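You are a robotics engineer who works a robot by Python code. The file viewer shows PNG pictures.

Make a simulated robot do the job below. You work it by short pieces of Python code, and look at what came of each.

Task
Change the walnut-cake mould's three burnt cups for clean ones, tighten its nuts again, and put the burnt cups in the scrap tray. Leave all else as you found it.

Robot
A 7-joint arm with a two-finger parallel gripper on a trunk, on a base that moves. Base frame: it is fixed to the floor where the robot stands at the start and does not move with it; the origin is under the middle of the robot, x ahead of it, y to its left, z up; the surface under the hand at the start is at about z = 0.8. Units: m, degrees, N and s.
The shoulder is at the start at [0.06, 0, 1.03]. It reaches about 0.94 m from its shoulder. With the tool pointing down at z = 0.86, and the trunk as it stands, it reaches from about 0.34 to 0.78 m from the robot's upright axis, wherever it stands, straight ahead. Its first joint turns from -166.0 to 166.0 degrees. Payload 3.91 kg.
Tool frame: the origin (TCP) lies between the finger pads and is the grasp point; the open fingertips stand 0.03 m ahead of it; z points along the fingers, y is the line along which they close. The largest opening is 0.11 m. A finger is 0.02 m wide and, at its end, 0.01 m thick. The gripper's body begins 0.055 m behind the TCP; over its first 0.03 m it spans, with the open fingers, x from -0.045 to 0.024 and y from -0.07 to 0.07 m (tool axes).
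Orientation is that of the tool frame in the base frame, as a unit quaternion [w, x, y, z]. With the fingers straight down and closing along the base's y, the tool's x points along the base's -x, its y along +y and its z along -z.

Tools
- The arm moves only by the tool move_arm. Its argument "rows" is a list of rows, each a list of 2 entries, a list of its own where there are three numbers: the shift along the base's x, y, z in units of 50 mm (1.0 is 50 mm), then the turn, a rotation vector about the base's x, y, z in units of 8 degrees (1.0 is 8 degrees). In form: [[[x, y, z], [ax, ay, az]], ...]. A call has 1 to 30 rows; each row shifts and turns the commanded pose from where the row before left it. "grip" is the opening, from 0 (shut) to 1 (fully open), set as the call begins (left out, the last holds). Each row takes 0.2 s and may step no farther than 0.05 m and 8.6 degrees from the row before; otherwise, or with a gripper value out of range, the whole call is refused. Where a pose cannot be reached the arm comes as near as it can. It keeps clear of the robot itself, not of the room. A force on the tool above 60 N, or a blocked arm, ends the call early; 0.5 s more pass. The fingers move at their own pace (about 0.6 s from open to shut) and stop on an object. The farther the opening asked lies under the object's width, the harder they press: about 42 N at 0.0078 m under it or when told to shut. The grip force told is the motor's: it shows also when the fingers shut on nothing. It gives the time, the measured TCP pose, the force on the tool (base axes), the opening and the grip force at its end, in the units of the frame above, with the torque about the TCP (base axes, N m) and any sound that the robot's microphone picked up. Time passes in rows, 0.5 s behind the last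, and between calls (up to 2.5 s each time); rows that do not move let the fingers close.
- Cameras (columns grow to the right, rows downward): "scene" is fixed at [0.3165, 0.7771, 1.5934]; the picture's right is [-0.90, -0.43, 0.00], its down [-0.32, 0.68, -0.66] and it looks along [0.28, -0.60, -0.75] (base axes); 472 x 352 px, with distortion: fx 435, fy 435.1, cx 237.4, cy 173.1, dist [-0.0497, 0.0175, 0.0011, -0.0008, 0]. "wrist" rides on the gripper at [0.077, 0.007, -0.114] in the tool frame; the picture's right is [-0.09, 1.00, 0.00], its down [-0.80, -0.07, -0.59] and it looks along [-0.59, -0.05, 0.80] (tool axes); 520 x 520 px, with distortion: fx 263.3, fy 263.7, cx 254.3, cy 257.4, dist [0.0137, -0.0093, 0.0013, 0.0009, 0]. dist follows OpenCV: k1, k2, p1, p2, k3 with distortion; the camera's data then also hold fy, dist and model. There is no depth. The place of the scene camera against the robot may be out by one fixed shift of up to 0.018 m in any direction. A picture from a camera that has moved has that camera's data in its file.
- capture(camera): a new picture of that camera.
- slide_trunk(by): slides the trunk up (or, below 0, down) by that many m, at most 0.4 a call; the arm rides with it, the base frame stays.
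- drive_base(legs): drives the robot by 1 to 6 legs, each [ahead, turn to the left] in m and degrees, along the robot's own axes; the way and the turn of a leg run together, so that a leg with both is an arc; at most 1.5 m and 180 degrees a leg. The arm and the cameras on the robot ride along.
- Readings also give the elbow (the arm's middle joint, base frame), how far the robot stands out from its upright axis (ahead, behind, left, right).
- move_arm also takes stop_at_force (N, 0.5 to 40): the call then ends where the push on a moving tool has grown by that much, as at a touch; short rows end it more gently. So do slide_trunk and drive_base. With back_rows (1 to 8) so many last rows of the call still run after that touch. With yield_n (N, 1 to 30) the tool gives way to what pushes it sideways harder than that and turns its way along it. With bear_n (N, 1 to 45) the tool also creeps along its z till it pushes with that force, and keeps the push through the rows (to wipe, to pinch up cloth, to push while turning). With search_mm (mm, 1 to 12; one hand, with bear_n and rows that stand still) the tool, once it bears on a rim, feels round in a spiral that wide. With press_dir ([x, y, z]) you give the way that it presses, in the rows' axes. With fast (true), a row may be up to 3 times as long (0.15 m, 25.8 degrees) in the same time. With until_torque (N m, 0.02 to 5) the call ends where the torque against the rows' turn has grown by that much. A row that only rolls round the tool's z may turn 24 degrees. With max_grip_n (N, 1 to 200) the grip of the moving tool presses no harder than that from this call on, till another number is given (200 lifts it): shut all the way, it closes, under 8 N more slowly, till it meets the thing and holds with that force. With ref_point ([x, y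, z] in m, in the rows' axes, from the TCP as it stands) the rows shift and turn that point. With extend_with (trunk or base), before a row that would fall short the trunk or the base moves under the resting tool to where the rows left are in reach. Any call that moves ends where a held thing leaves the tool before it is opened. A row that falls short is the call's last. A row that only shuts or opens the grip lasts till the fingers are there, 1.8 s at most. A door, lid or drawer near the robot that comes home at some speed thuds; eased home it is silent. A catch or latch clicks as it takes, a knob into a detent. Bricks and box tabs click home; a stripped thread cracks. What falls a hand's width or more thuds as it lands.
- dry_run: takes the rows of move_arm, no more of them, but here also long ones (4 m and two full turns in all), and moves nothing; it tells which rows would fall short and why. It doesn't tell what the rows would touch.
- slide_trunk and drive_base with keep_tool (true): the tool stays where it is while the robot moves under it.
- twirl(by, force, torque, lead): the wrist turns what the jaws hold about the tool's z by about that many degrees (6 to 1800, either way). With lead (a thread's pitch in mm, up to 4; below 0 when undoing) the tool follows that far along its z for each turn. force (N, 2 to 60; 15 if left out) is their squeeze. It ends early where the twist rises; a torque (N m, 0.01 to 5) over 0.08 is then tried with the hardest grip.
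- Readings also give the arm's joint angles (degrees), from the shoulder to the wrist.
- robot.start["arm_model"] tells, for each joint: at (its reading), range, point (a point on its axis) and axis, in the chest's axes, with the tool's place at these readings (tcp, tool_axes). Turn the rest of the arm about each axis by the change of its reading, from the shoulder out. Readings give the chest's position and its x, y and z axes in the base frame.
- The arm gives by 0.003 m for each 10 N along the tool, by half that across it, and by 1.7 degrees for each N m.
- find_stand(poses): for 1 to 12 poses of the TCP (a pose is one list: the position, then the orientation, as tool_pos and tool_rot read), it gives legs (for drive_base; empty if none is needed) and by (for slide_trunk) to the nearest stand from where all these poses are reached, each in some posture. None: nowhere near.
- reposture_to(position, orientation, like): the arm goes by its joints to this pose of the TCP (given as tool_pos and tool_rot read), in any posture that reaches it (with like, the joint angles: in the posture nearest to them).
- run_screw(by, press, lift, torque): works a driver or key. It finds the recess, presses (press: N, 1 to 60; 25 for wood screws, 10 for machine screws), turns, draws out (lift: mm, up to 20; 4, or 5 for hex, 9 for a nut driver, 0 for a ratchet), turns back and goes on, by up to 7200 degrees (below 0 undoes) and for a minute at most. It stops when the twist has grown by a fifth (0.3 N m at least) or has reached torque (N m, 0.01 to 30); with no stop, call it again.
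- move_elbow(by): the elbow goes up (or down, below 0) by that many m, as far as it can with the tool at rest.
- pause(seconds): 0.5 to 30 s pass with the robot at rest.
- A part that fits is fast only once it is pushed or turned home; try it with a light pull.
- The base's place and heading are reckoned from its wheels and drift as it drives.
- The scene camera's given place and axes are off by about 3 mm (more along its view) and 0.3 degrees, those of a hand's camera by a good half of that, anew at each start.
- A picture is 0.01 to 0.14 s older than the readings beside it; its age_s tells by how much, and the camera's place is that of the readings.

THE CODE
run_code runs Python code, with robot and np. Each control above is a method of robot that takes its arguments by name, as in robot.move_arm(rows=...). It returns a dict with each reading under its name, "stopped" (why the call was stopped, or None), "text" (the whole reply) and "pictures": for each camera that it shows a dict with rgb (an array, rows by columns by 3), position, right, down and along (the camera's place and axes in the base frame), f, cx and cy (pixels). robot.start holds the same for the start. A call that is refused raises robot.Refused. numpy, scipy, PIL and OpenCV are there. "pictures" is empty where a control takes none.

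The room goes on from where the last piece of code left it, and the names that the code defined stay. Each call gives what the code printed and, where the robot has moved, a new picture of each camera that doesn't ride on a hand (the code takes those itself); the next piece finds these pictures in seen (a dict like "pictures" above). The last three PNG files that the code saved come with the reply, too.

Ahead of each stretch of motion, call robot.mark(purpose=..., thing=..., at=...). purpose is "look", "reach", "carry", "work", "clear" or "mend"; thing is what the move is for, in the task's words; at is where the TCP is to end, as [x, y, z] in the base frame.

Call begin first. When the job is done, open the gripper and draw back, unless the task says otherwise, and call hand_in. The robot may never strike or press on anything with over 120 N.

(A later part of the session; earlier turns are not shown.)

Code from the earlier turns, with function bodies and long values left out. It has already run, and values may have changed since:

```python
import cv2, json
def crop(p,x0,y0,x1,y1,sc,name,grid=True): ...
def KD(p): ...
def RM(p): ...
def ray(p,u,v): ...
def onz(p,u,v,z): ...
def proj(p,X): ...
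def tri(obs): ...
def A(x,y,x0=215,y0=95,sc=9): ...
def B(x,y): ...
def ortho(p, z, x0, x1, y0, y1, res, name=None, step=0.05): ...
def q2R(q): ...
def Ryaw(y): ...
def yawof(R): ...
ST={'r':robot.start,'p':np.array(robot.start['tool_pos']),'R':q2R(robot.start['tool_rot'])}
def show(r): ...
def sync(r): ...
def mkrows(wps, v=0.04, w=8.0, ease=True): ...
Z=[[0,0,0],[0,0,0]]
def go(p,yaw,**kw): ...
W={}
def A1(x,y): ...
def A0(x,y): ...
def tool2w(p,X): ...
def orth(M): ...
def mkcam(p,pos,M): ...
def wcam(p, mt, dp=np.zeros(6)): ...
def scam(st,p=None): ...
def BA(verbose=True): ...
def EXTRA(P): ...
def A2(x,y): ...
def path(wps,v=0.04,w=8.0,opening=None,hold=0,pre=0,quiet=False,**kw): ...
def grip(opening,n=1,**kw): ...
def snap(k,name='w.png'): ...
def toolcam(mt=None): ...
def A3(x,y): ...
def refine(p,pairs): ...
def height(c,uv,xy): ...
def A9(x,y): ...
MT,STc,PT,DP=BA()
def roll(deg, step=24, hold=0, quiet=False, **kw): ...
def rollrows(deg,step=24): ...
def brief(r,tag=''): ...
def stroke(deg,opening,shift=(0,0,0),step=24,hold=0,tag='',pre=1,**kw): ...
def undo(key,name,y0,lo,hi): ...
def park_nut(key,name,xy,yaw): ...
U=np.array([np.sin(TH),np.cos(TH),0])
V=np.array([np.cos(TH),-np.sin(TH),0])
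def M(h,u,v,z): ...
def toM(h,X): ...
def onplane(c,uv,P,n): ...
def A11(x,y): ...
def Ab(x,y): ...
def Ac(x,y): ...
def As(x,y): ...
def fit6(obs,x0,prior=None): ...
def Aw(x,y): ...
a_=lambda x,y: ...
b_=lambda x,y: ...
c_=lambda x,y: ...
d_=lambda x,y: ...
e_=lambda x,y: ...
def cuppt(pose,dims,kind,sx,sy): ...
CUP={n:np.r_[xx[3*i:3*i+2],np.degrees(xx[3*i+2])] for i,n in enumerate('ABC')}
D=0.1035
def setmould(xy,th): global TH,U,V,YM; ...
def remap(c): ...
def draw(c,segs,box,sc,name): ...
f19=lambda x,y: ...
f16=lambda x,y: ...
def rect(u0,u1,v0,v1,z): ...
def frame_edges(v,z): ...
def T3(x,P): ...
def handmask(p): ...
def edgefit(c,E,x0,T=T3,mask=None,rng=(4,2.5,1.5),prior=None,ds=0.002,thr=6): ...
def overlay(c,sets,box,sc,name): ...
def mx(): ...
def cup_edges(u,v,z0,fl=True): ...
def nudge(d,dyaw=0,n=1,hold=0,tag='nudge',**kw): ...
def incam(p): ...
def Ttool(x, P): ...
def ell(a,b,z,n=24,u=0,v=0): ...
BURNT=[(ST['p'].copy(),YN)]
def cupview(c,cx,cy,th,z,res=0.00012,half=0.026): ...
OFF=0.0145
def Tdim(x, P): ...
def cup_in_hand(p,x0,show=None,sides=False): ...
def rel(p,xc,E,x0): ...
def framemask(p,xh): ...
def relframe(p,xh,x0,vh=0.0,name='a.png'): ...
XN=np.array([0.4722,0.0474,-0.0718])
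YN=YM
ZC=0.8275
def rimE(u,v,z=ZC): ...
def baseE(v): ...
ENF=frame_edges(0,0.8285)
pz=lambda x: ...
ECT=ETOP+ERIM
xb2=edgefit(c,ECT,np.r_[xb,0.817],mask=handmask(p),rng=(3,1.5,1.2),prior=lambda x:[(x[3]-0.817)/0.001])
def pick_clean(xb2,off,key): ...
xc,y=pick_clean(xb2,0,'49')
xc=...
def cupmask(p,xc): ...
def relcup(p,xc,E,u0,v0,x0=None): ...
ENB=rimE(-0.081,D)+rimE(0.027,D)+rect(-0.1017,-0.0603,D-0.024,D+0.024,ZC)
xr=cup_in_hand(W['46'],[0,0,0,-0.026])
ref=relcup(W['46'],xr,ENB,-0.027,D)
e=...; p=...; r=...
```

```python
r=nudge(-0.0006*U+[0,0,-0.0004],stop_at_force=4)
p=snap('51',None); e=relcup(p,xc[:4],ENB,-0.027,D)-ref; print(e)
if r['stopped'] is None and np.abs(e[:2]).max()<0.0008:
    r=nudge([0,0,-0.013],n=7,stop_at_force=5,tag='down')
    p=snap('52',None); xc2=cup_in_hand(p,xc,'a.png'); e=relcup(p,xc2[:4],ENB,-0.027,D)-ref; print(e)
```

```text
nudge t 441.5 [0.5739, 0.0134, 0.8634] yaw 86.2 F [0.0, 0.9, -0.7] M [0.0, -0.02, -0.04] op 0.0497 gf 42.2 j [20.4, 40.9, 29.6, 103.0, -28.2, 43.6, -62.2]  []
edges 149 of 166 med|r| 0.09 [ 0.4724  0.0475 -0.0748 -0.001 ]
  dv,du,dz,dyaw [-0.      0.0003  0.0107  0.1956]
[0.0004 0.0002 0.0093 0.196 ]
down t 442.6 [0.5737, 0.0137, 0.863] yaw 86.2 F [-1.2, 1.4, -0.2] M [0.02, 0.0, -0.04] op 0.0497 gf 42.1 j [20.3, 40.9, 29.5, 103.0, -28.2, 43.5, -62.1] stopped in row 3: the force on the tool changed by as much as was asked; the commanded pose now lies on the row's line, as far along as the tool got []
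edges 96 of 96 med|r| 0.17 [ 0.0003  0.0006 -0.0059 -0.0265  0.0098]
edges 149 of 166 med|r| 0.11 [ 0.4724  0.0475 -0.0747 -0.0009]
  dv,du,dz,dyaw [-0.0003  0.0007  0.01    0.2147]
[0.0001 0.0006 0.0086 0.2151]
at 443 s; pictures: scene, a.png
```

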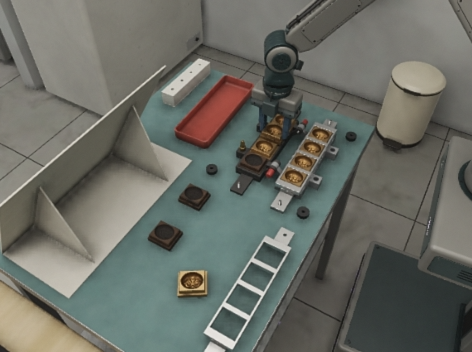

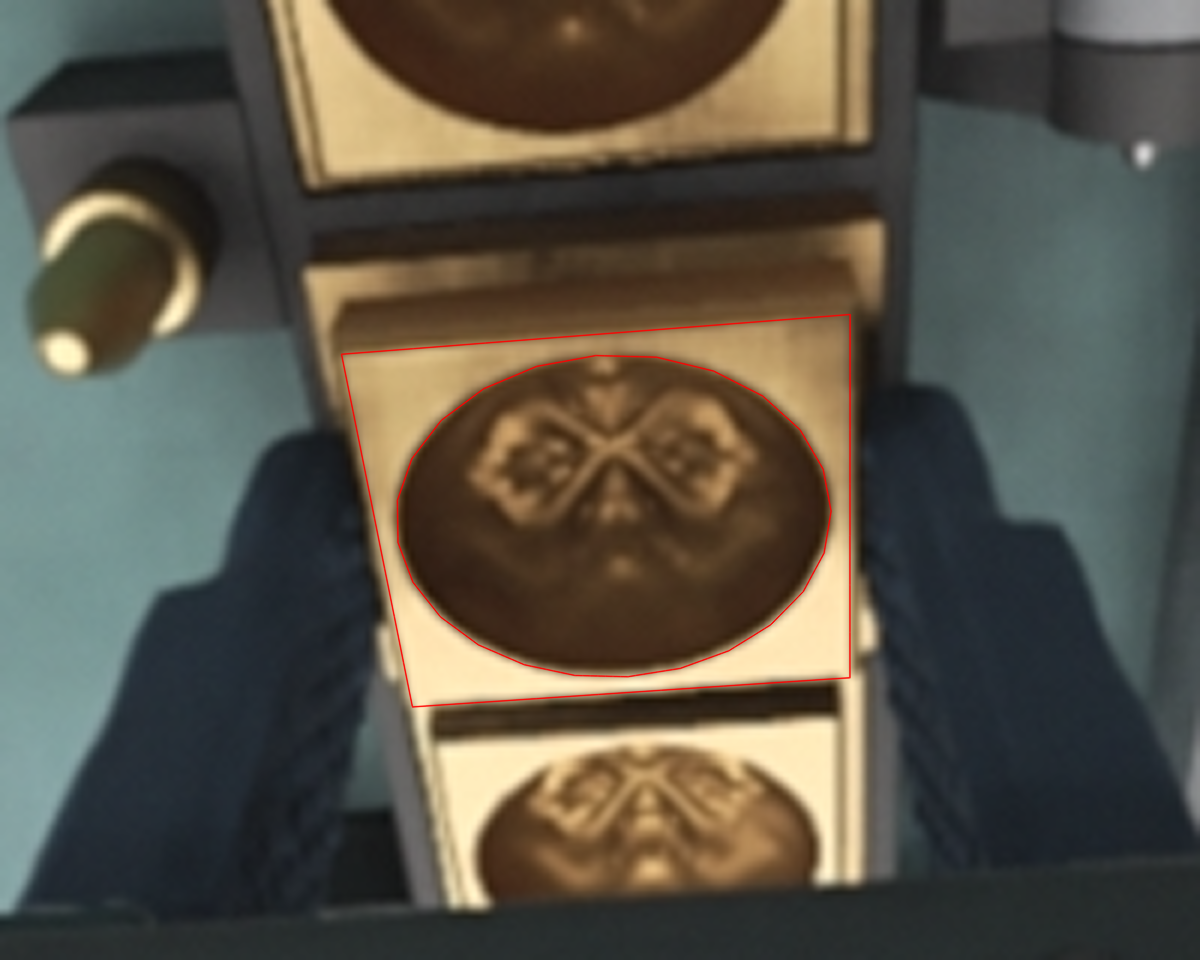

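```python
r=nudge(-0.0007*U,stop_at_force=4)
p=snap('51',None); e=relcup(p,xc2[:4],ENB,-0.027,D)-ref; print(e)
r=nudge([0,0,-0.012],n=7,stop_at_force=5,tag='down')
p=snap('52',None); xc2=cup_in_hand(p,xc,'a.png'); e=relcup(p,xc2[:4],ENB,-0.027,D)-ref; print(e)
```

```text
nudge t 443.0 [0.5736, 0.0136, 0.8631] yaw 86.1 F [1.0, 2.5, 0.2] M [0.08, 0.0, -0.04] op 0.0497 gf 42.0 j [20.4, 40.9, 29.6, 103.1, -28.1, 43.4, -62.2]  []
edges 151 of 166 med|r| 0.16 [ 0.4723  0.0476 -0.075  -0.0008]
  dv,du,dz,dyaw [-0.0003  0.0006  0.0101  0.1737]
[0.0002 0.0005 0.0086 0.1741]
down t 445.3 [0.5722, 0.0123, 0.8542] yaw 86.0 F [1.8, 3.2, -0.2] M [0.09, -0.04, -0.06] op 0.0497 gf 42.3 j [20.2, 41.7, 29.0, 103.5, -28.5, 41.9, -61.7] stopped in row 7: the force on the tool changed by as much as was asked; the commanded pose now lies on the row's line, as far along as the tool got []
edges 96 of 96 med|r| 0.11 [ 0.0003  0.0005 -0.0075 -0.0265  0.0027]
edges 143 of 158 med|r| 0.08 [ 0.4721  0.0467 -0.0705 -0.0005]
  dv,du,dz,dyaw [-0.0002  0.0006  0.0004 -0.3313]
[ 0.0003  0.0005 -0.001  -0.3309]
at 445 s; pictures: scene, a.png
```

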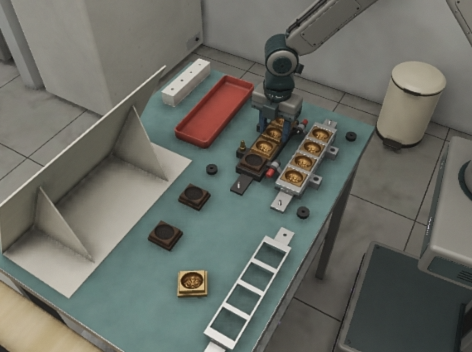

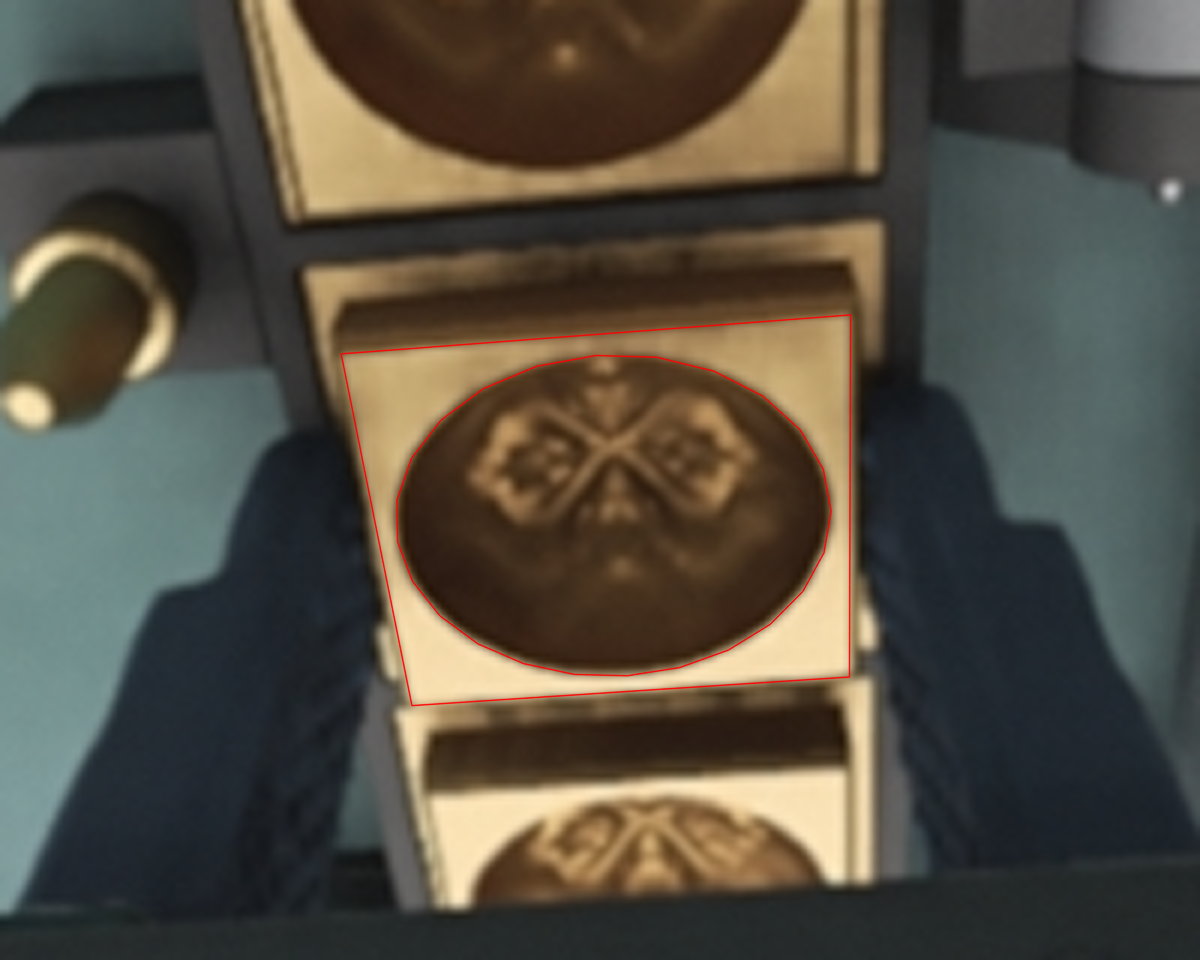

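```python
robot.mark(purpose='clear',thing='second clean cup',at=list(M('F',-0.027,0,0.88)))
grip(0.0555)
robot.mark(purpose='reach',thing='second burnt cup in the far half',at=list(M('F',0.081+OFF,0,0.855)))
path([(M('F',-0.027,0,0.878),YN),(M('F',-0.005,0,0.89),YN),(M('F',0.08,0,0.89),YN),(M('F',0.081+OFF,0,0.874),YN)],v=0.028)
p=snap('53'); c=wcam(p,MT); mk=handmask(p)
EN3=rimE(-0.027,D)+rimE(0.027,D)+rect(0.0063,0.0477,D-0.024,D+0.024,ZC)
x1=edgefit(c,EN3,np.r_[XN,0],mask=mk,prior=pz); x2=edgefit(c,ENF,np.r_[XN,0],mask=mk,prior=pz); print(c['tp'],ST['p'])
im=dict(c); im['rgb']=np.clip((c['rgb']/255.)**0.6*255,0,255).astype('u1')
H=rect(0.069,0.082,0.0615,0.0703,0.832)+[(np.array([0.0708,u,0.8195]),np.array([0.060,u,0.8276])) for u in(0.0605,0.0685,0.0825,0.0905)]
overlay(im,[(H,x1,T3,(255,0,0))],(240,130,380,270),8,'a.png')
```

```text
t 445.8 pos [0.5723, 0.011, 0.8526] yaw 86.4 z-axis [ 0.  0. -1.] F [0.1, -0.5, 0.3] M [0.03, 0.01, -0.02] open 0.0555 gf 0.0 stop None
    mean force: [0.32, 1.18, 0.05]
    joint angles: [20.3, 41.9, 29.1, 103.2, -28.6, 42.5, -62.3]
    joints allow a turn about the tool's z of: [300.0, -130.0]
t 447.6 pos [0.5822, 0.1345, 0.874] yaw 85.9 z-axis [-0.0115 -0.0052 -0.9999] F [0.3, 0.2, 1.3] M [0.03, -0.01, 0.03] open 0.0555 gf 0.1 stop None
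    joint angles: [6.3, 43.0, 29.6, 96.4, -26.9, 48.5, -50.9]
    joints allow a turn about the tool's z of: [290.0, -140.0]
edges 118 of 136 med|r| 0.12 [ 0.4725  0.0475 -0.075   0.0059]
edges 318 of 339 med|r| 0.27 [ 0.4707  0.0479 -0.0759 -0.0004]
[0.5821 0.1346 0.8739] [0.5823 0.1349 0.874 ]
at 448 s; pictures: scene, w.png, a.png
```

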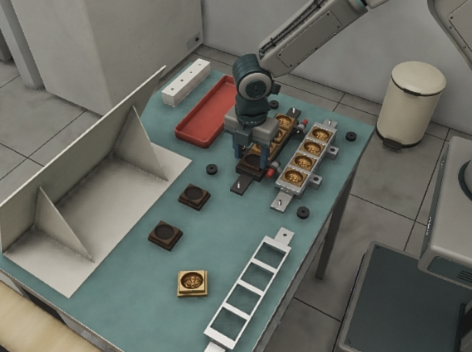

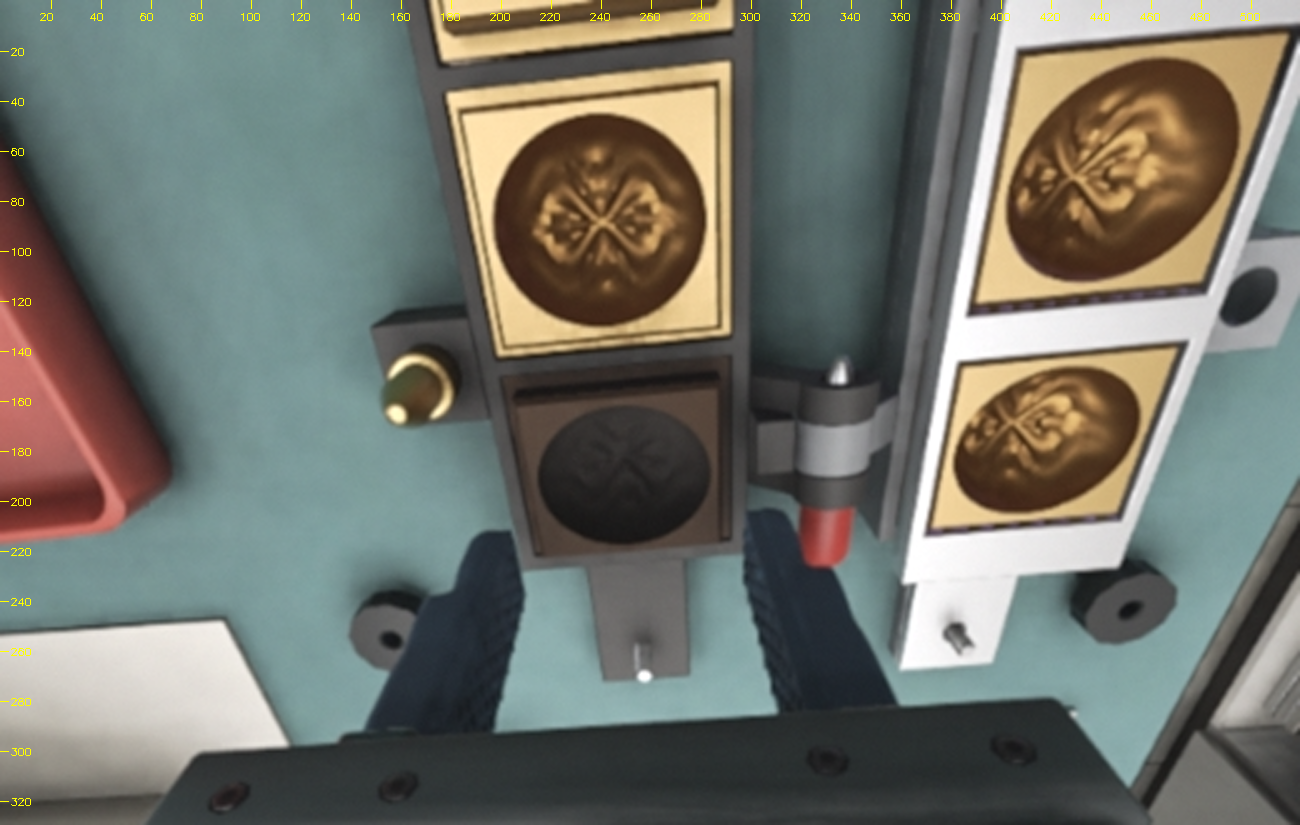

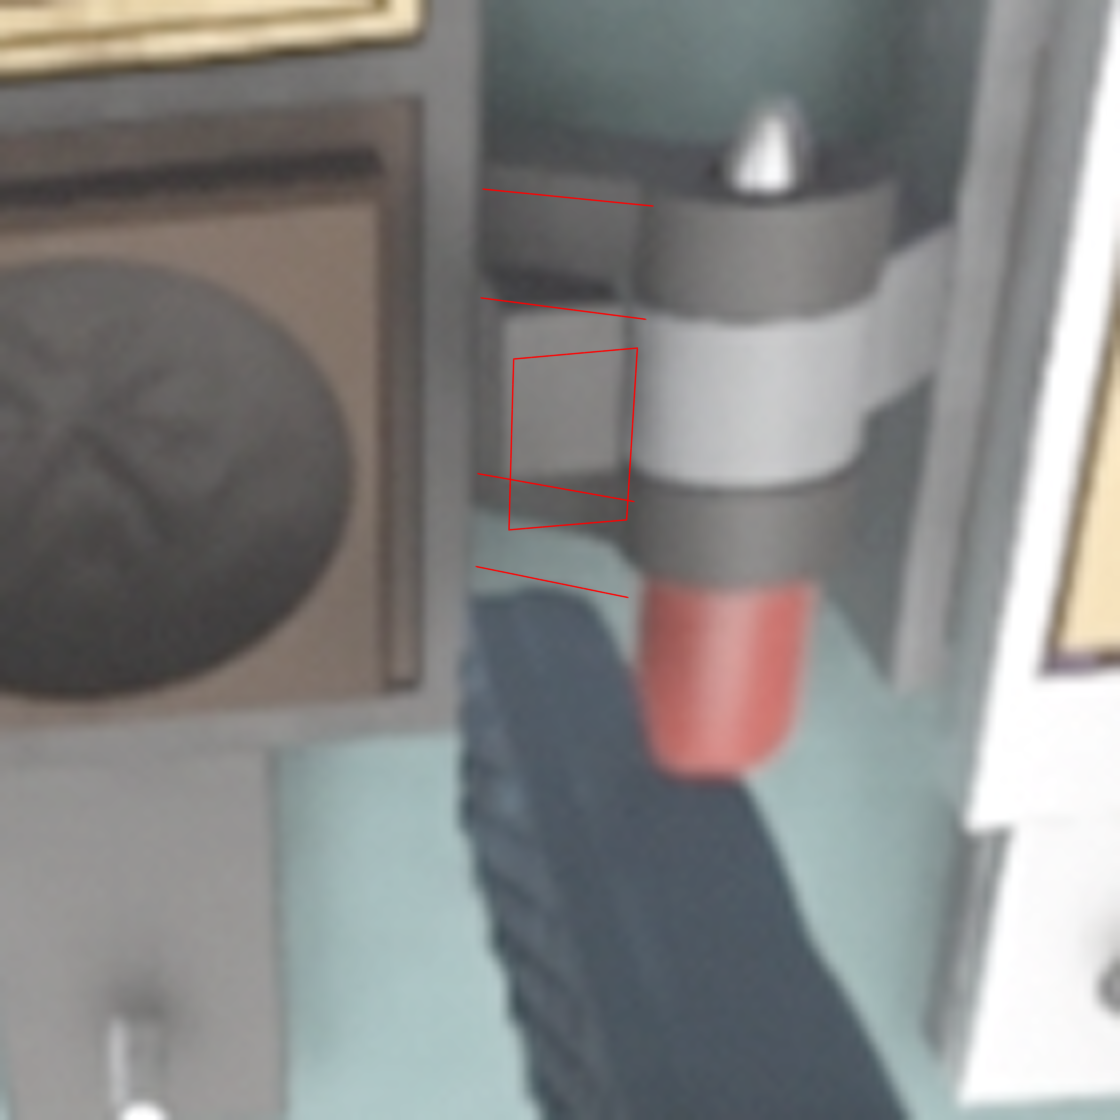

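```python
for u in (0.027,0.081):
    xx_=edgefit(c,rimE(u,D),np.r_[XN,0],mask=mk,rng=(3,2,1.2),thr=3,prior=lambda x:[(x[2]-XN[2])/0.001]); print(u,T3(xx_,[D,u,ZC]),M('F',u,0,ZC))
x1=edgefit(c,rimE(0.027,D)+rimE(0.081,D),np.r_[XN,0],mask=mk,prior=pz,rng=(3,2,1.2),thr=3)
overlay(im,[(H+rimE(0.027,D)+rimE(0.081,D)+rect(0.0063,0.0477,D-0.024,D+0.024,ZC)+baseE(D),x1,T3,(255,0,0))],(150,0,380,270),4,'a.png')
```

```text
edges 48 of 48 med|r| 0.07 [ 0.4717  0.0466 -0.0718 -0.0011]
0.027 [[0.5769 0.0661 0.8264]] [0.5774 0.0669 0.8275]
edges 48 of 48 med|r| 0.06 [ 0.472   0.0469 -0.0718 -0.0004]
0.081 [[0.5811 0.1203 0.8271]] [0.5812 0.1208 0.8275]
edges 96 of 96 med|r| 0.17 [ 0.4716  0.0473 -0.0773 -0.0002]
at 448 s; pictures: a.png
```

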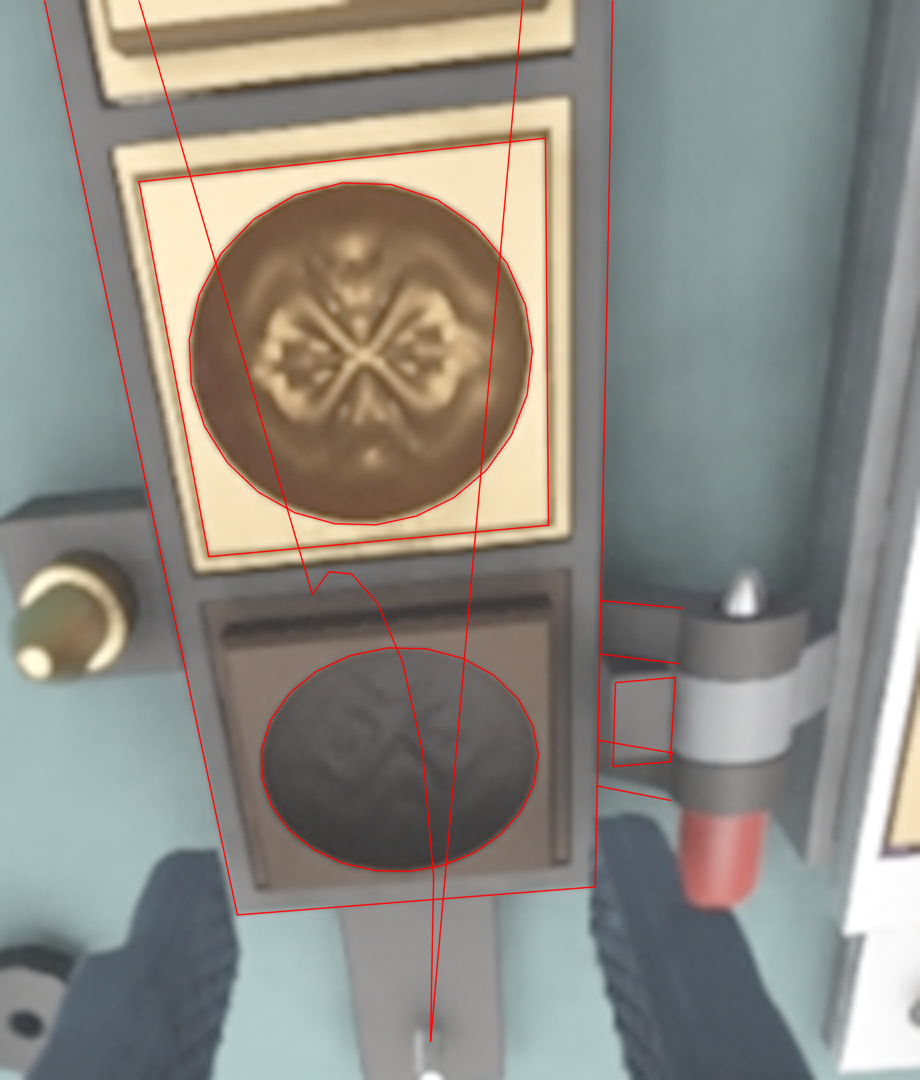

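```python
_proj0=proj
def proj(p,X):
    X=np.atleast_2d(np.array(X,float)); uv=_proj0(p,X); Xc=(X-p['position'])@RM(p).T
    far=(Xc[:,2]<=0)|(np.hypot(Xc[:,0],Xc[:,1])>1.7*Xc[:,2])
    if far.any():
        z=np.maximum(Xc[far,2],1e-3); uv[far]=np.c_[p['cx']+p['f']*Xc[far,0]/z,p['cy']+p['fy']*Xc[far,1]/z]
    return uv
g=T3(x1[:3],[D,0.081+OFF,0.8545])[0]
r=go(g,YN,v=0.008,stop_at_force=4,quiet=True); brief(r,'down')
p=snap('54',None); xc=cup_in_hand(p,[0,-OFF,0,-0.027],'a.png')
```

```text
down t 449.3 [0.5816, 0.1336, 0.8575] yaw 85.9 F [0.5, 0.4, 0.4] M [0.01, -0.02, -0.01] op 0.0555 gf 0.1 j [5.8, 44.4, 28.7, 97.1, -27.8, 46.0, -50.2] stopped in row 4: the force on the tool changed by as much as was asked; the commanded pose now lies on the row's line, as far along as the tool got []
edges 94 of 96 med|r| 0.21 [ 0.0005 -0.0135  0.0006 -0.0305]
at 449 s; pictures: scene, a.png
```

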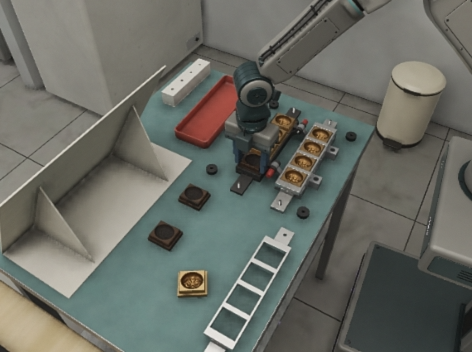

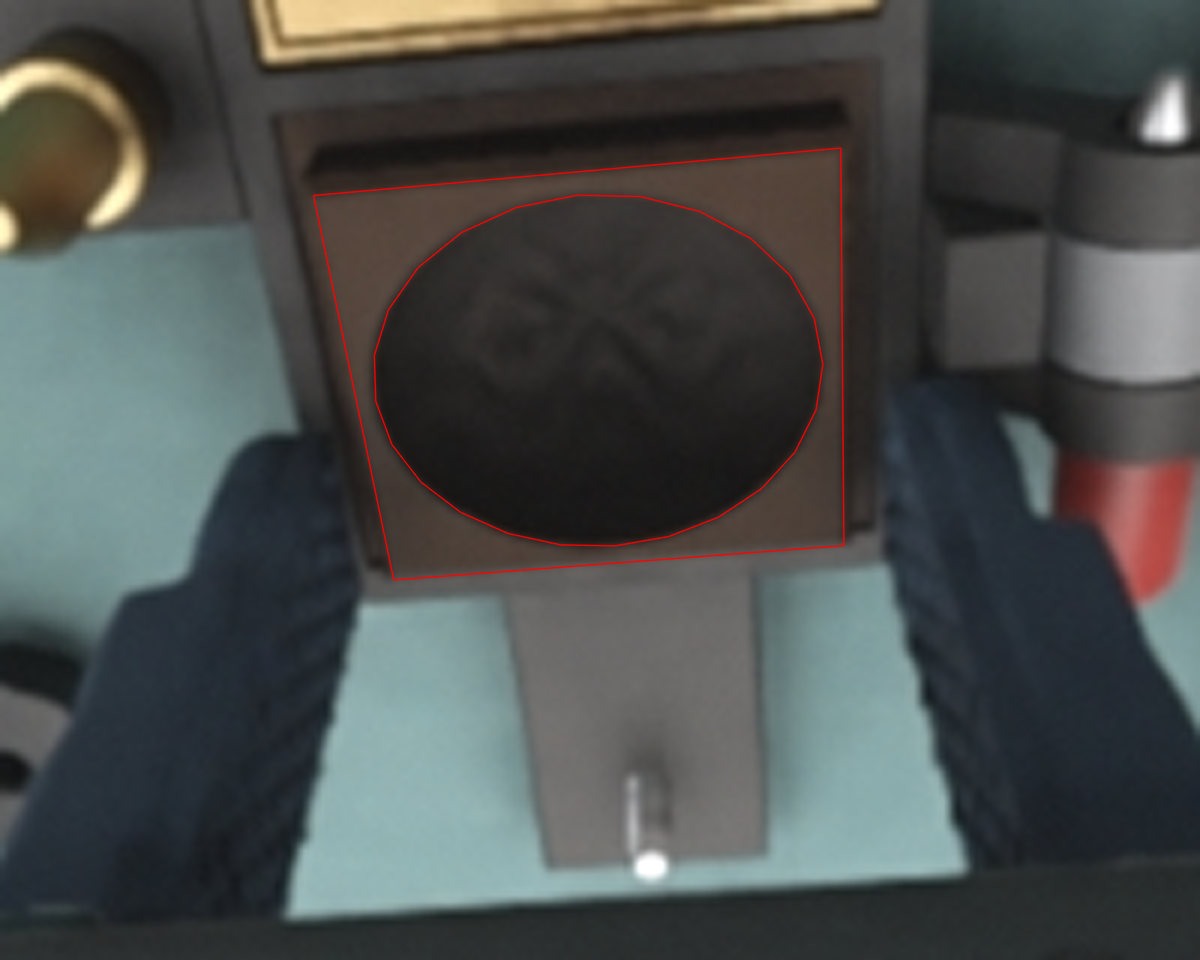

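```python
r=robot.move_arm(rows=[Z,[[0,0,-0.0015/0.05],[0,0,0]]],grip=0.052/0.11,stop_at_force=4); sync(r); brief(r,'sink')
r=grip(0,n=2); assert r['opening']<0.052
p=snap('55',None); xr=cup_in_hand(p,xc,'a.png')
S3=np.array([0.59,0.305])
robot.mark(purpose='carry',thing='second burnt cup from the far half',at=[*S3,0.846])
r=nudge([0,0,0.014],n=4,hold=2,stop_at_force=12,tag='lift')
p=snap('56',None); xc=cup_in_hand(p,np.r_[xr,0],'b.png')
```

```text
sink t 450.1 [0.5821, 0.1336, 0.8561] yaw 85.9 F [-0.6, 0.0, -0.5] M [0.0, -0.02, -0.01] op 0.0524 gf 0.0 j [5.8, 44.5, 28.6, 97.1, -27.8, 45.9, -50.1]  []
t 450.8 pos [0.5821, 0.1339, 0.8561] yaw 86.3 z-axis [-0.0015 -0.0014 -1.    ] F [1.2, 0.2, 1.2] M [0.04, -0.02, -0.02] open 0.0492 gf 42.1 stop None
    mean force: [0.05, 0.16, 0.55]
    joint angles: [5.8, 44.5, 28.7, 97.1, -28.0, 45.9, -50.4]
    joints allow a turn about the tool's z of: [290.0, -150.0]
edges 96 of 96 med|r| 0.29 [ 0.0002 -0.0137  0.0012 -0.0291]
lift t 452.2 [0.5826, 0.1343, 0.8705] yaw 86.0 F [-0.23, -0.17, -1.13] M [0.04, -0.01, 0.01] op 0.0492 gf 42.4 j [6.3, 43.1, 29.3, 97.1, -27.1, 47.3, -50.9]  []
edges 96 of 96 med|r| 0.17 [ 0.0002 -0.0144  0.0014 -0.0274 -0.0362]
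at 452 s; pictures: scene, a.png, b.png
```

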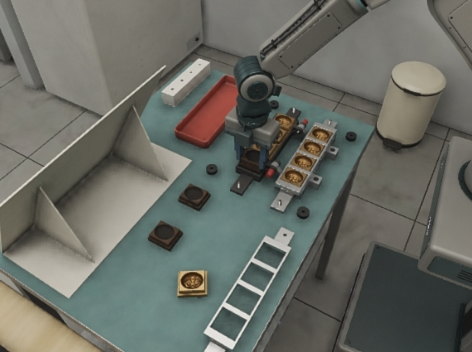

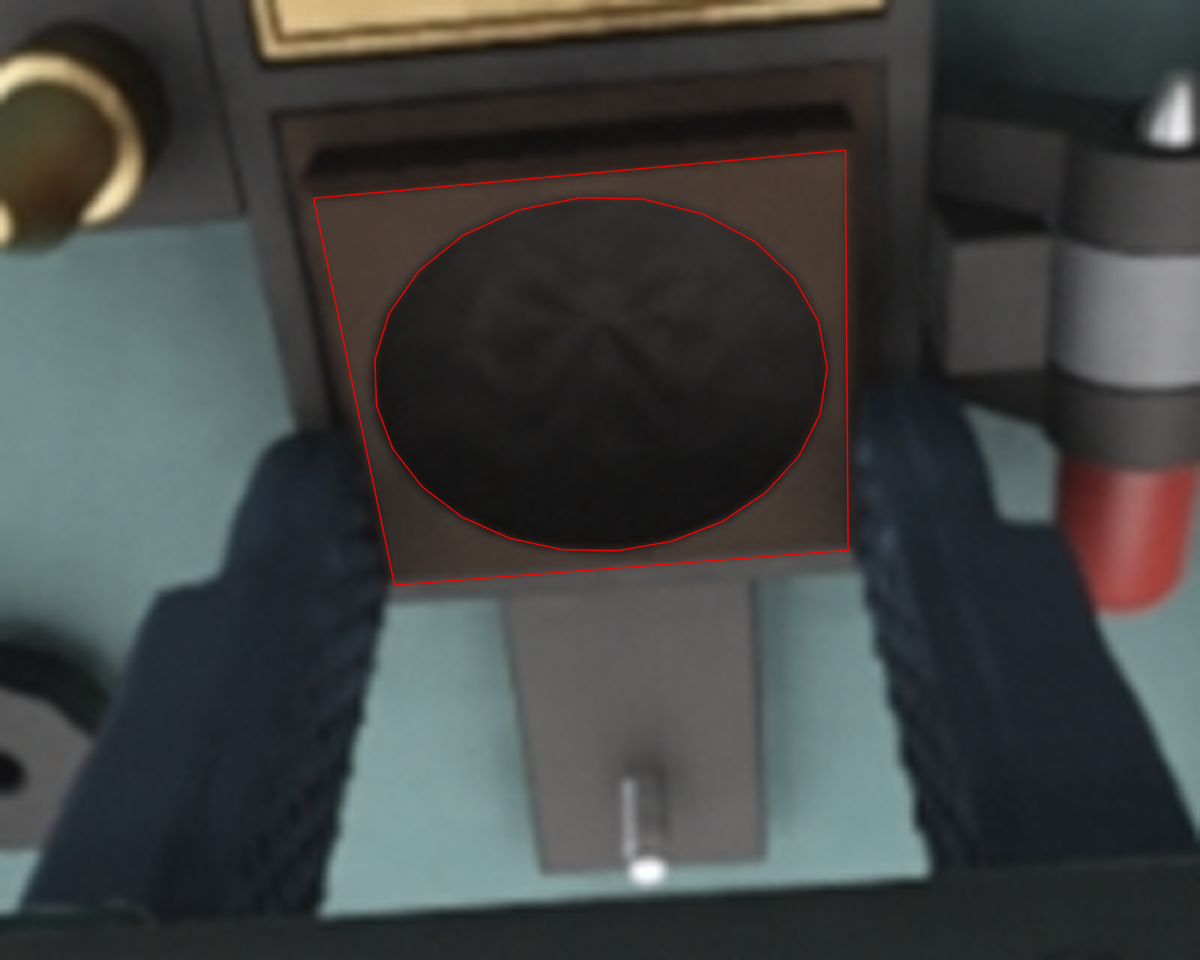

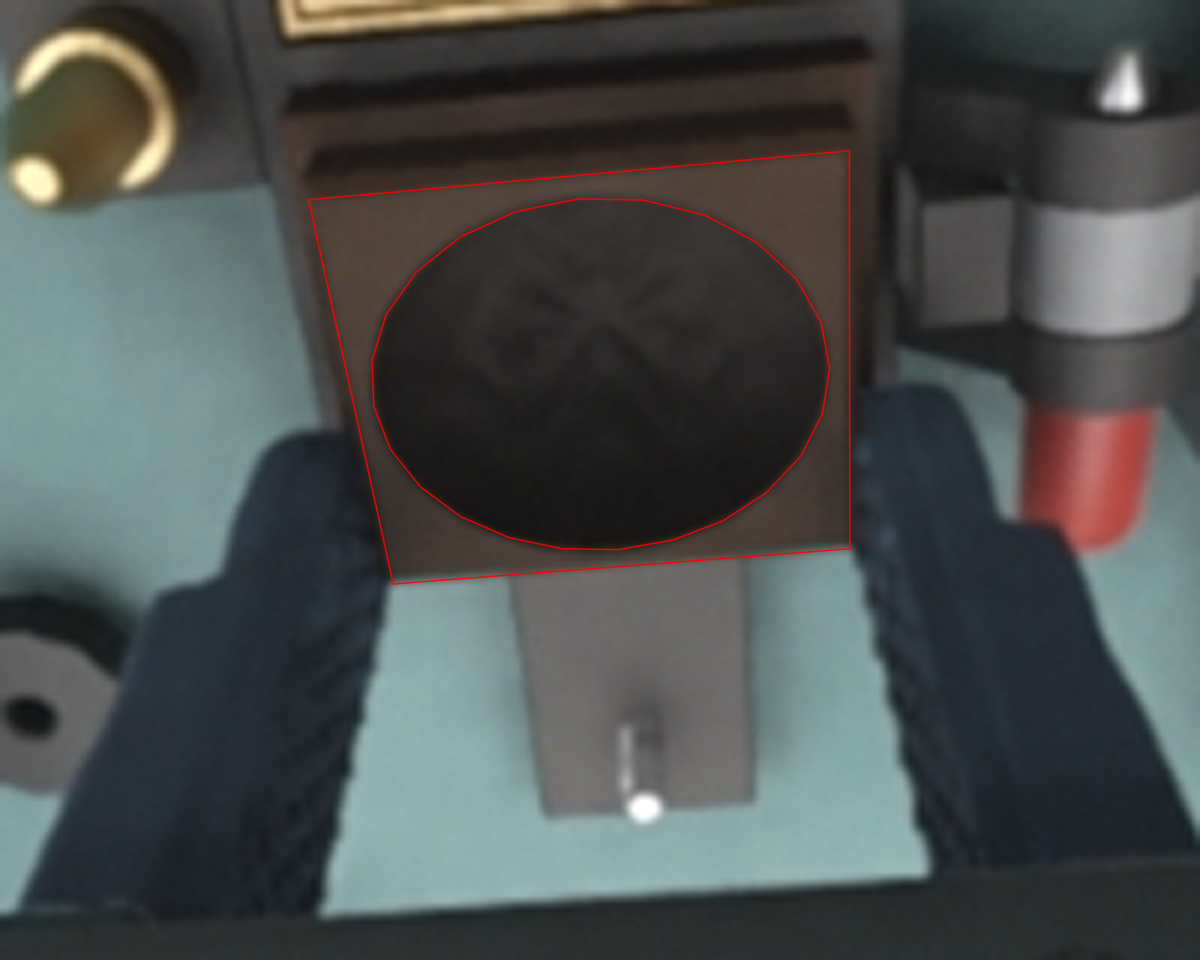

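```python
S3=np.array([0.572,0.335]); robot.mark(purpose='carry',thing='second burnt cup from the far half',at=[*S3,0.846])
p0=ST['p'].copy()
path([(p0+[0,0,0.016],YN),(p0+[0,0.03,0.028],YN),([0.574,0.31,0.893],YN),([*S3,0.878],YN),([*S3,0.855],YN)],v=0.036,quiet=True)
r=go([*S3,0.839],YN,v=0.003,stop_at_force=3.5,quiet=True); brief(r,'down'); assert r['stopped']
BURNT.append((ST['p'].copy(),YN)); snap('57',None)
robot.mark(purpose='clear',thing='second burnt cup from the far half',at=[*S3,0.87])
r=robot.move_arm(rows=[Z],grip=0.061/0.11); ST['r']=r
xb=np.r_[CUP['C'][:2],np.radians(CUP['C'][2])]; yb=90+np.degrees(xb[2]); gb=T3(xb,[0,OFF,0.8455])[0]
robot.mark(purpose='reach',thing='third clean cup',at=list(gb))
p0=ST['p'].copy()
path([(p0+[0,0,0.026],YN),(p0+[0,0.02,0.034],YN+6),(gb+[0.002,-0.014,0.033],yb-3),(gb+[0,0,0.021],yb)],v=0.03)
p=snap('58',None); c=wcam(p,MT)
xb2=edgefit(c,ECT,np.r_[xb,0.8165],mask=handmask(p),rng=(3,1.5,1.2),prior=lambda x:[(x[3]-0.8165)/0.001])
overlay(c,[(ECT,xb2,T3,(255,0,0))],(150,130,350,280),6,'a.png'); print(c['tp'],ST['p'])
```

```text
down t 456.1 [0.5718, 0.3361, 0.8468] yaw 86.3 F [1.0, -0.5, 0.3] M [-0.01, 0.08, 0.01] op 0.0492 gf 41.8 j [-17.0, 53.9, 27.4, 78.9, -27.5, 53.9, -35.1] stopped in row 6: the force on the tool changed by as much as was asked; the commanded pose now lies on the row's line, as far along as the tool got []
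t 458.5 pos [0.5549, 0.4652, 0.8644] yaw 117.6 z-axis [-0.0014 -0.0062 -1.    ] F [0.6, -1.0, -0.1] M [-0.02, 0.0, -0.01] open 0.061 gf 0.1 stop None
    joint angles: [-29.1, 64.3, 33.2, 55.2, -32.2, 68.5, -59.4]
    joints allow a turn about the tool's z of: [260.0, -120.0]
edges 136 of 136 med|r| 0.08 [0.5622 0.4511 0.4865 0.8164]
[0.5548 0.4649 0.8649] [0.5558 0.4645 0.8657]
at 459 s; pictures: scene, a.png
```

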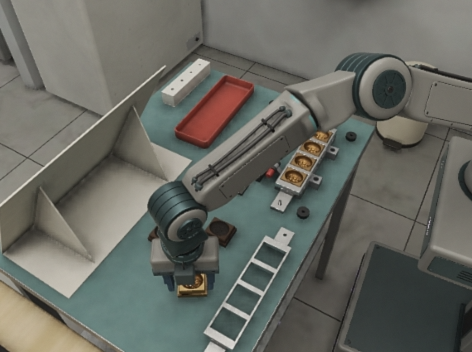

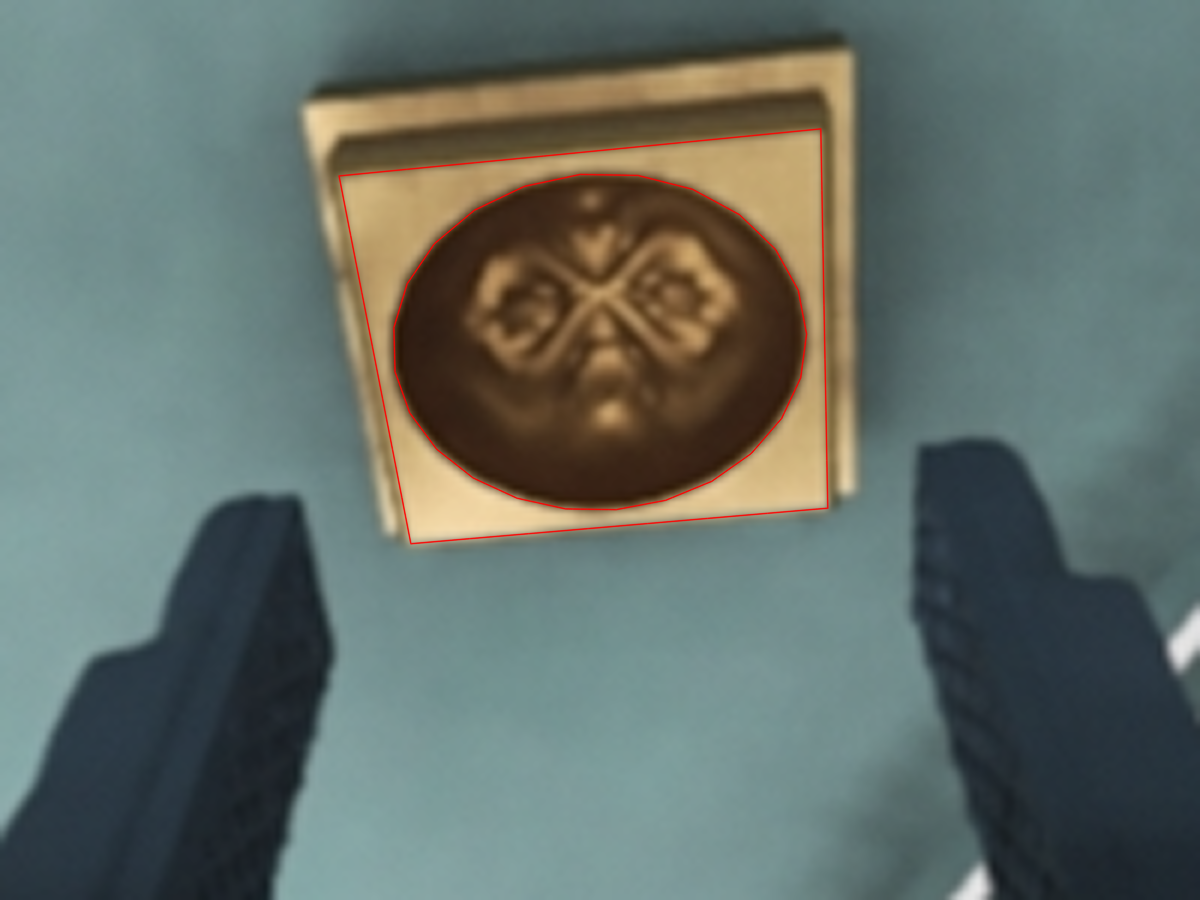

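```python
def pick_clean(xb2,off,key,zt):
    g=T3(xb2[:3],[0,-off,xb2[3]+zt])[0]; y=90+np.degrees(xb2[2])
    r=go(g,y,v=0.015,stop_at_force=5,quiet=True); brief(r,'down')
    p=snap(key,None); xc=cup_in_hand(p,[0,off,0,-zt])
    if abs(xc[3]+zt)>0.0011:
        nudge([0,0,0.7*(zt+xc[3])],stop_at_force=4); p=snap(key,None); xc=cup_in_hand(p,[0,off,0,-zt])
    r=grip(0,n=2); assert r['opening']<0.052
    r=nudge([0,0,0.015],n=2,tag='lift')
    p=snap(key+'l',None); xc=cup_in_hand(p,np.r_[xc,0],'a.png'); print('tilt',np.degrees(xc[4]))
    return xc,y
xc,y=pick_clean(xb2,-OFF,'59',0.0288)
if abs(xc[4])<0.03:
    tg=M('F',0.081-xc[1],-xc[0]-0.0003,ZC-xc[3]+0.0125)
    robot.mark(purpose='carry',thing='third clean cup',at=[*tg[:2],0.856])
    p0=ST['p'].copy()
    path([(p0+[0,0,0.018],y),(p0+[0.004,-0.04,0.04],y-8),(tg+[0,0.035,0.03],YN),(tg+[0,0,0.017],YN),(tg,YN)],v=0.038,hold=2)
    p=snap('60',None); xc=cup_in_hand(p,xc,'a.png')
    EN3=rimE(0.027,D)
    E4=EN3+[(np.array([D+s_*0.0332,0.0,0.8165]),np.array([D+s_*0.0332,0.055,0.8165])) for s_ in(-1,1)]
    xr=cup_in_hand(W['55'],[0,-OFF,0,-0.029])
    for E in (E4,ENF):
        print(relcup(p,xc[:4],E,0.081,D)-relcup(W['55'],xr,E,0.081,D))
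```

```text
down t 459.8 [0.5545, 0.4654, 0.8448] yaw 117.5 F [-0.8, -0.1, 0.0] M [0.03, 0.01, 0.0] op 0.061 gf 0.0 j [-28.7, 65.0, 32.8, 57.4, -32.6, 65.2, -58.7]  []
edges 96 of 96 med|r| 0.17 [ 0.0023 -0.0153  0.0034 -0.0281]
t 460.5 pos [0.5545, 0.465, 0.8449] yaw 117.5 z-axis [ 0.0042  0.0068 -1.    ] F [0.0, -0.8, 1.3] M [0.0, 0.01, -0.02] open 0.0492 gf 42.2 stop None
    mean force: [0.47, 0.47, 0.03]
    joint angles: [-28.8, 64.9, 32.7, 57.6, -32.7, 65.0, -58.6]
    joints allow a turn about the tool's z of: [260.0, -120.0]
lift t 461.4 [0.5543, 0.4643, 0.861] yaw 117.5 F [-0.2, -0.6, -1.4] M [0.02, -0.01, 0.03] op 0.0492 gf 41.9 j [-28.7, 63.7, 33.0, 57.2, -32.1, 66.5, -58.9]  []
edges 96 of 96 med|r| 0.08 [ 0.0004 -0.0155  0.006  -0.0272 -0.0193]
tilt -1.1057982206322006
t 464.1 pos [0.5851, 0.1369, 0.8668] yaw 85.5 z-axis [ 0.0028 -0.0001 -1.    ] F [-0.6, -0.7, 3.6] M [0.04, -0.09, 0.0] open 0.0492 gf 42.2 stop None
    mean force: [0.49, -0.21, 0.97]
    joint angles: [4.7, 43.3, 27.4, 96.4, -25.9, 46.4, -51.3]
    joints allow a turn about the tool's z of: [290.0, -140.0]
edges 96 of 96 med|r| 0.08 [ 0.0004 -0.0154  0.0061 -0.0273 -0.0147]
edges 96 of 96 med|r| 0.30 [ 0.0003 -0.0137  0.0011 -0.0291]
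edges 96 of 102 med|r| 0.34 [ 0.4722  0.0463 -0.0669 -0.0005]
  dv,du,dz,dyaw [ 0.0036  0.0014  0.0127 -0.239 ]
edges 99 of 102 med|r| 0.32 [ 0.4731  0.0459 -0.0647 -0.0012]
  dv,du,dz,dyaw [0.0002 0.001  0.0003 0.056 ]
[ 0.0034  0.0004  0.0124 -0.295 ]
edges 245 of 260 med|r| 0.22 [ 0.4705  0.0484 -0.0776  0.0002]
  dv,du,dz,dyaw [0.0046 0.0006 0.012  0.3718]
edges 248 of 268 med|r| 0.27 [ 0.4714  0.048  -0.0784 -0.0004]
  dv,du,dz,dyaw [ 0.001   0.0005 -0.0005  0.842 ]
[ 0.0035  0.0001  0.0125 -0.4702]
at 464 s; pictures: scene, a.png
```

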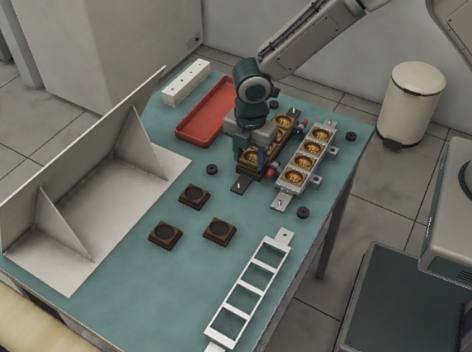

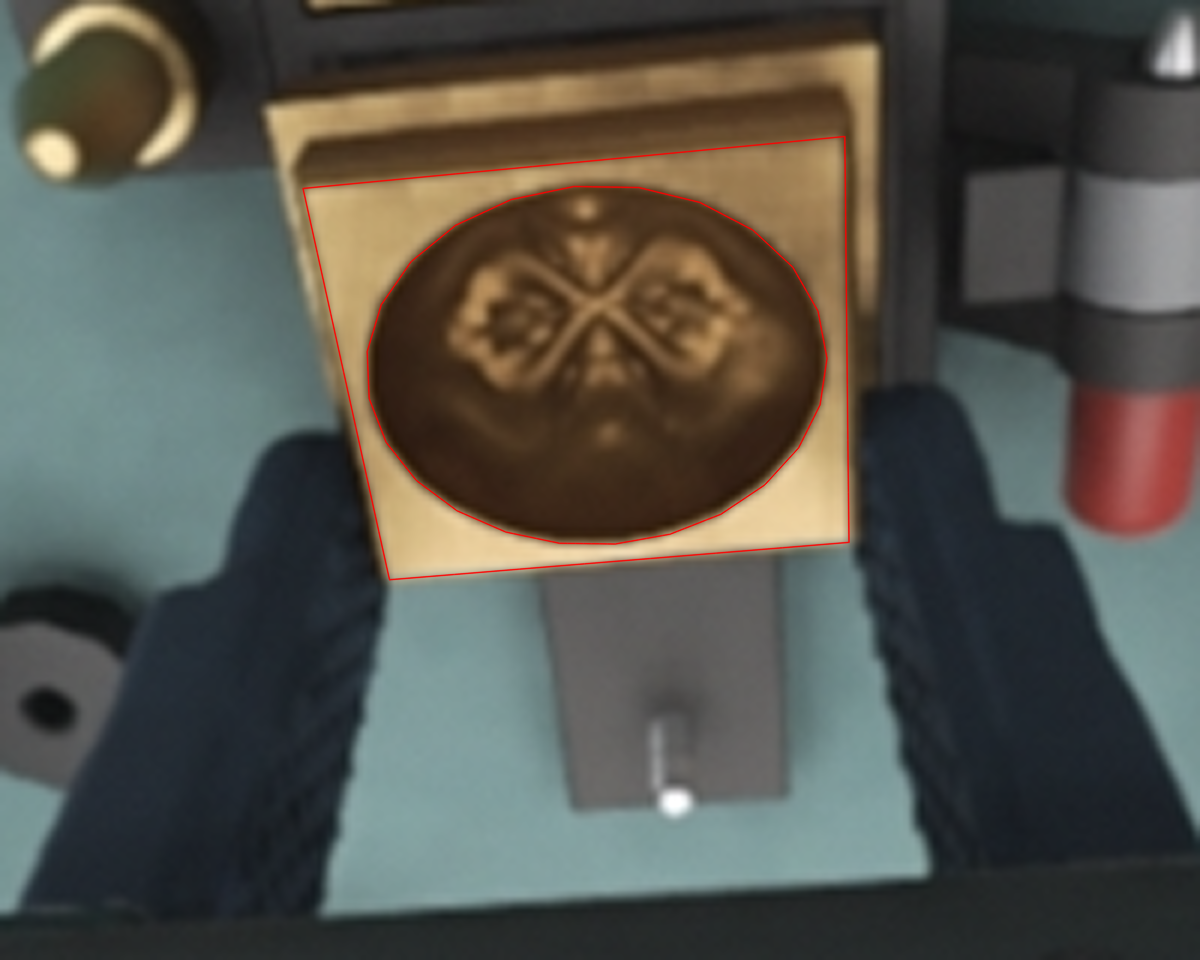

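```python
refE=relcup(W['55'],xr,E4,0.081,D); refN=relcup(W['55'],xr,ENF,0.081,D)
def meas4(k):
    global xc
    p=snap(k,None); xc=cup_in_hand(p,xc,'a.png'); x4=cup_in_hand(p,xc[:4])
    e1=relcup(p,x4,E4,0.081,D)-refE; e2=relcup(p,x4,ENF,0.081,D)-refN; print(e1,e2); return (e1+e2)/2
r=nudge(-0.0029*V-0.0002*U+[0,0,0.0003],dyaw=0.3,n=2,hold=2,stop_at_force=6)
e=meas4('61')
```

```text
edges 99 of 102 med|r| 0.32 [ 0.4731  0.0459 -0.0647 -0.0012]
  dv,du,dz,dyaw [0.0002 0.001  0.0003 0.056 ]
edges 248 of 268 med|r| 0.27 [ 0.4714  0.048  -0.0784 -0.0004]
  dv,du,dz,dyaw [ 0.001   0.0005 -0.0005  0.842 ]
nudge t 465.1 [0.5812, 0.1353, 0.8669] yaw 86.2 F [-0.34, -0.24, -0.6] M [0.04, -0.01, 0.01] op 0.0492 gf 41.6 j [4.9, 43.0, 27.6, 97.2, -25.9, 46.5, -51.6]  []
edges 96 of 96 med|r| 0.08 [ 0.0004 -0.0154  0.0074 -0.0272 -0.0157]
edges 96 of 96 med|r| 0.17 [ 0.0005 -0.0151  0.0072 -0.0279]
edges 100 of 102 med|r| 0.27 [ 0.4734  0.0453 -0.062  -0.001 ]
  dv,du,dz,dyaw [-0.0007  0.0005  0.0123  0.1462]
edges 285 of 296 med|r| 0.26 [ 0.4717  0.0475 -0.0759  0.0002]
  dv,du,dz,dyaw [-0.     -0.0002  0.0111  0.942 ]
[-0.001  -0.0005  0.012   0.0902] [-0.0011 -0.0006  0.0116  0.1   ]
at 465 s; pictures: scene, a.png
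```

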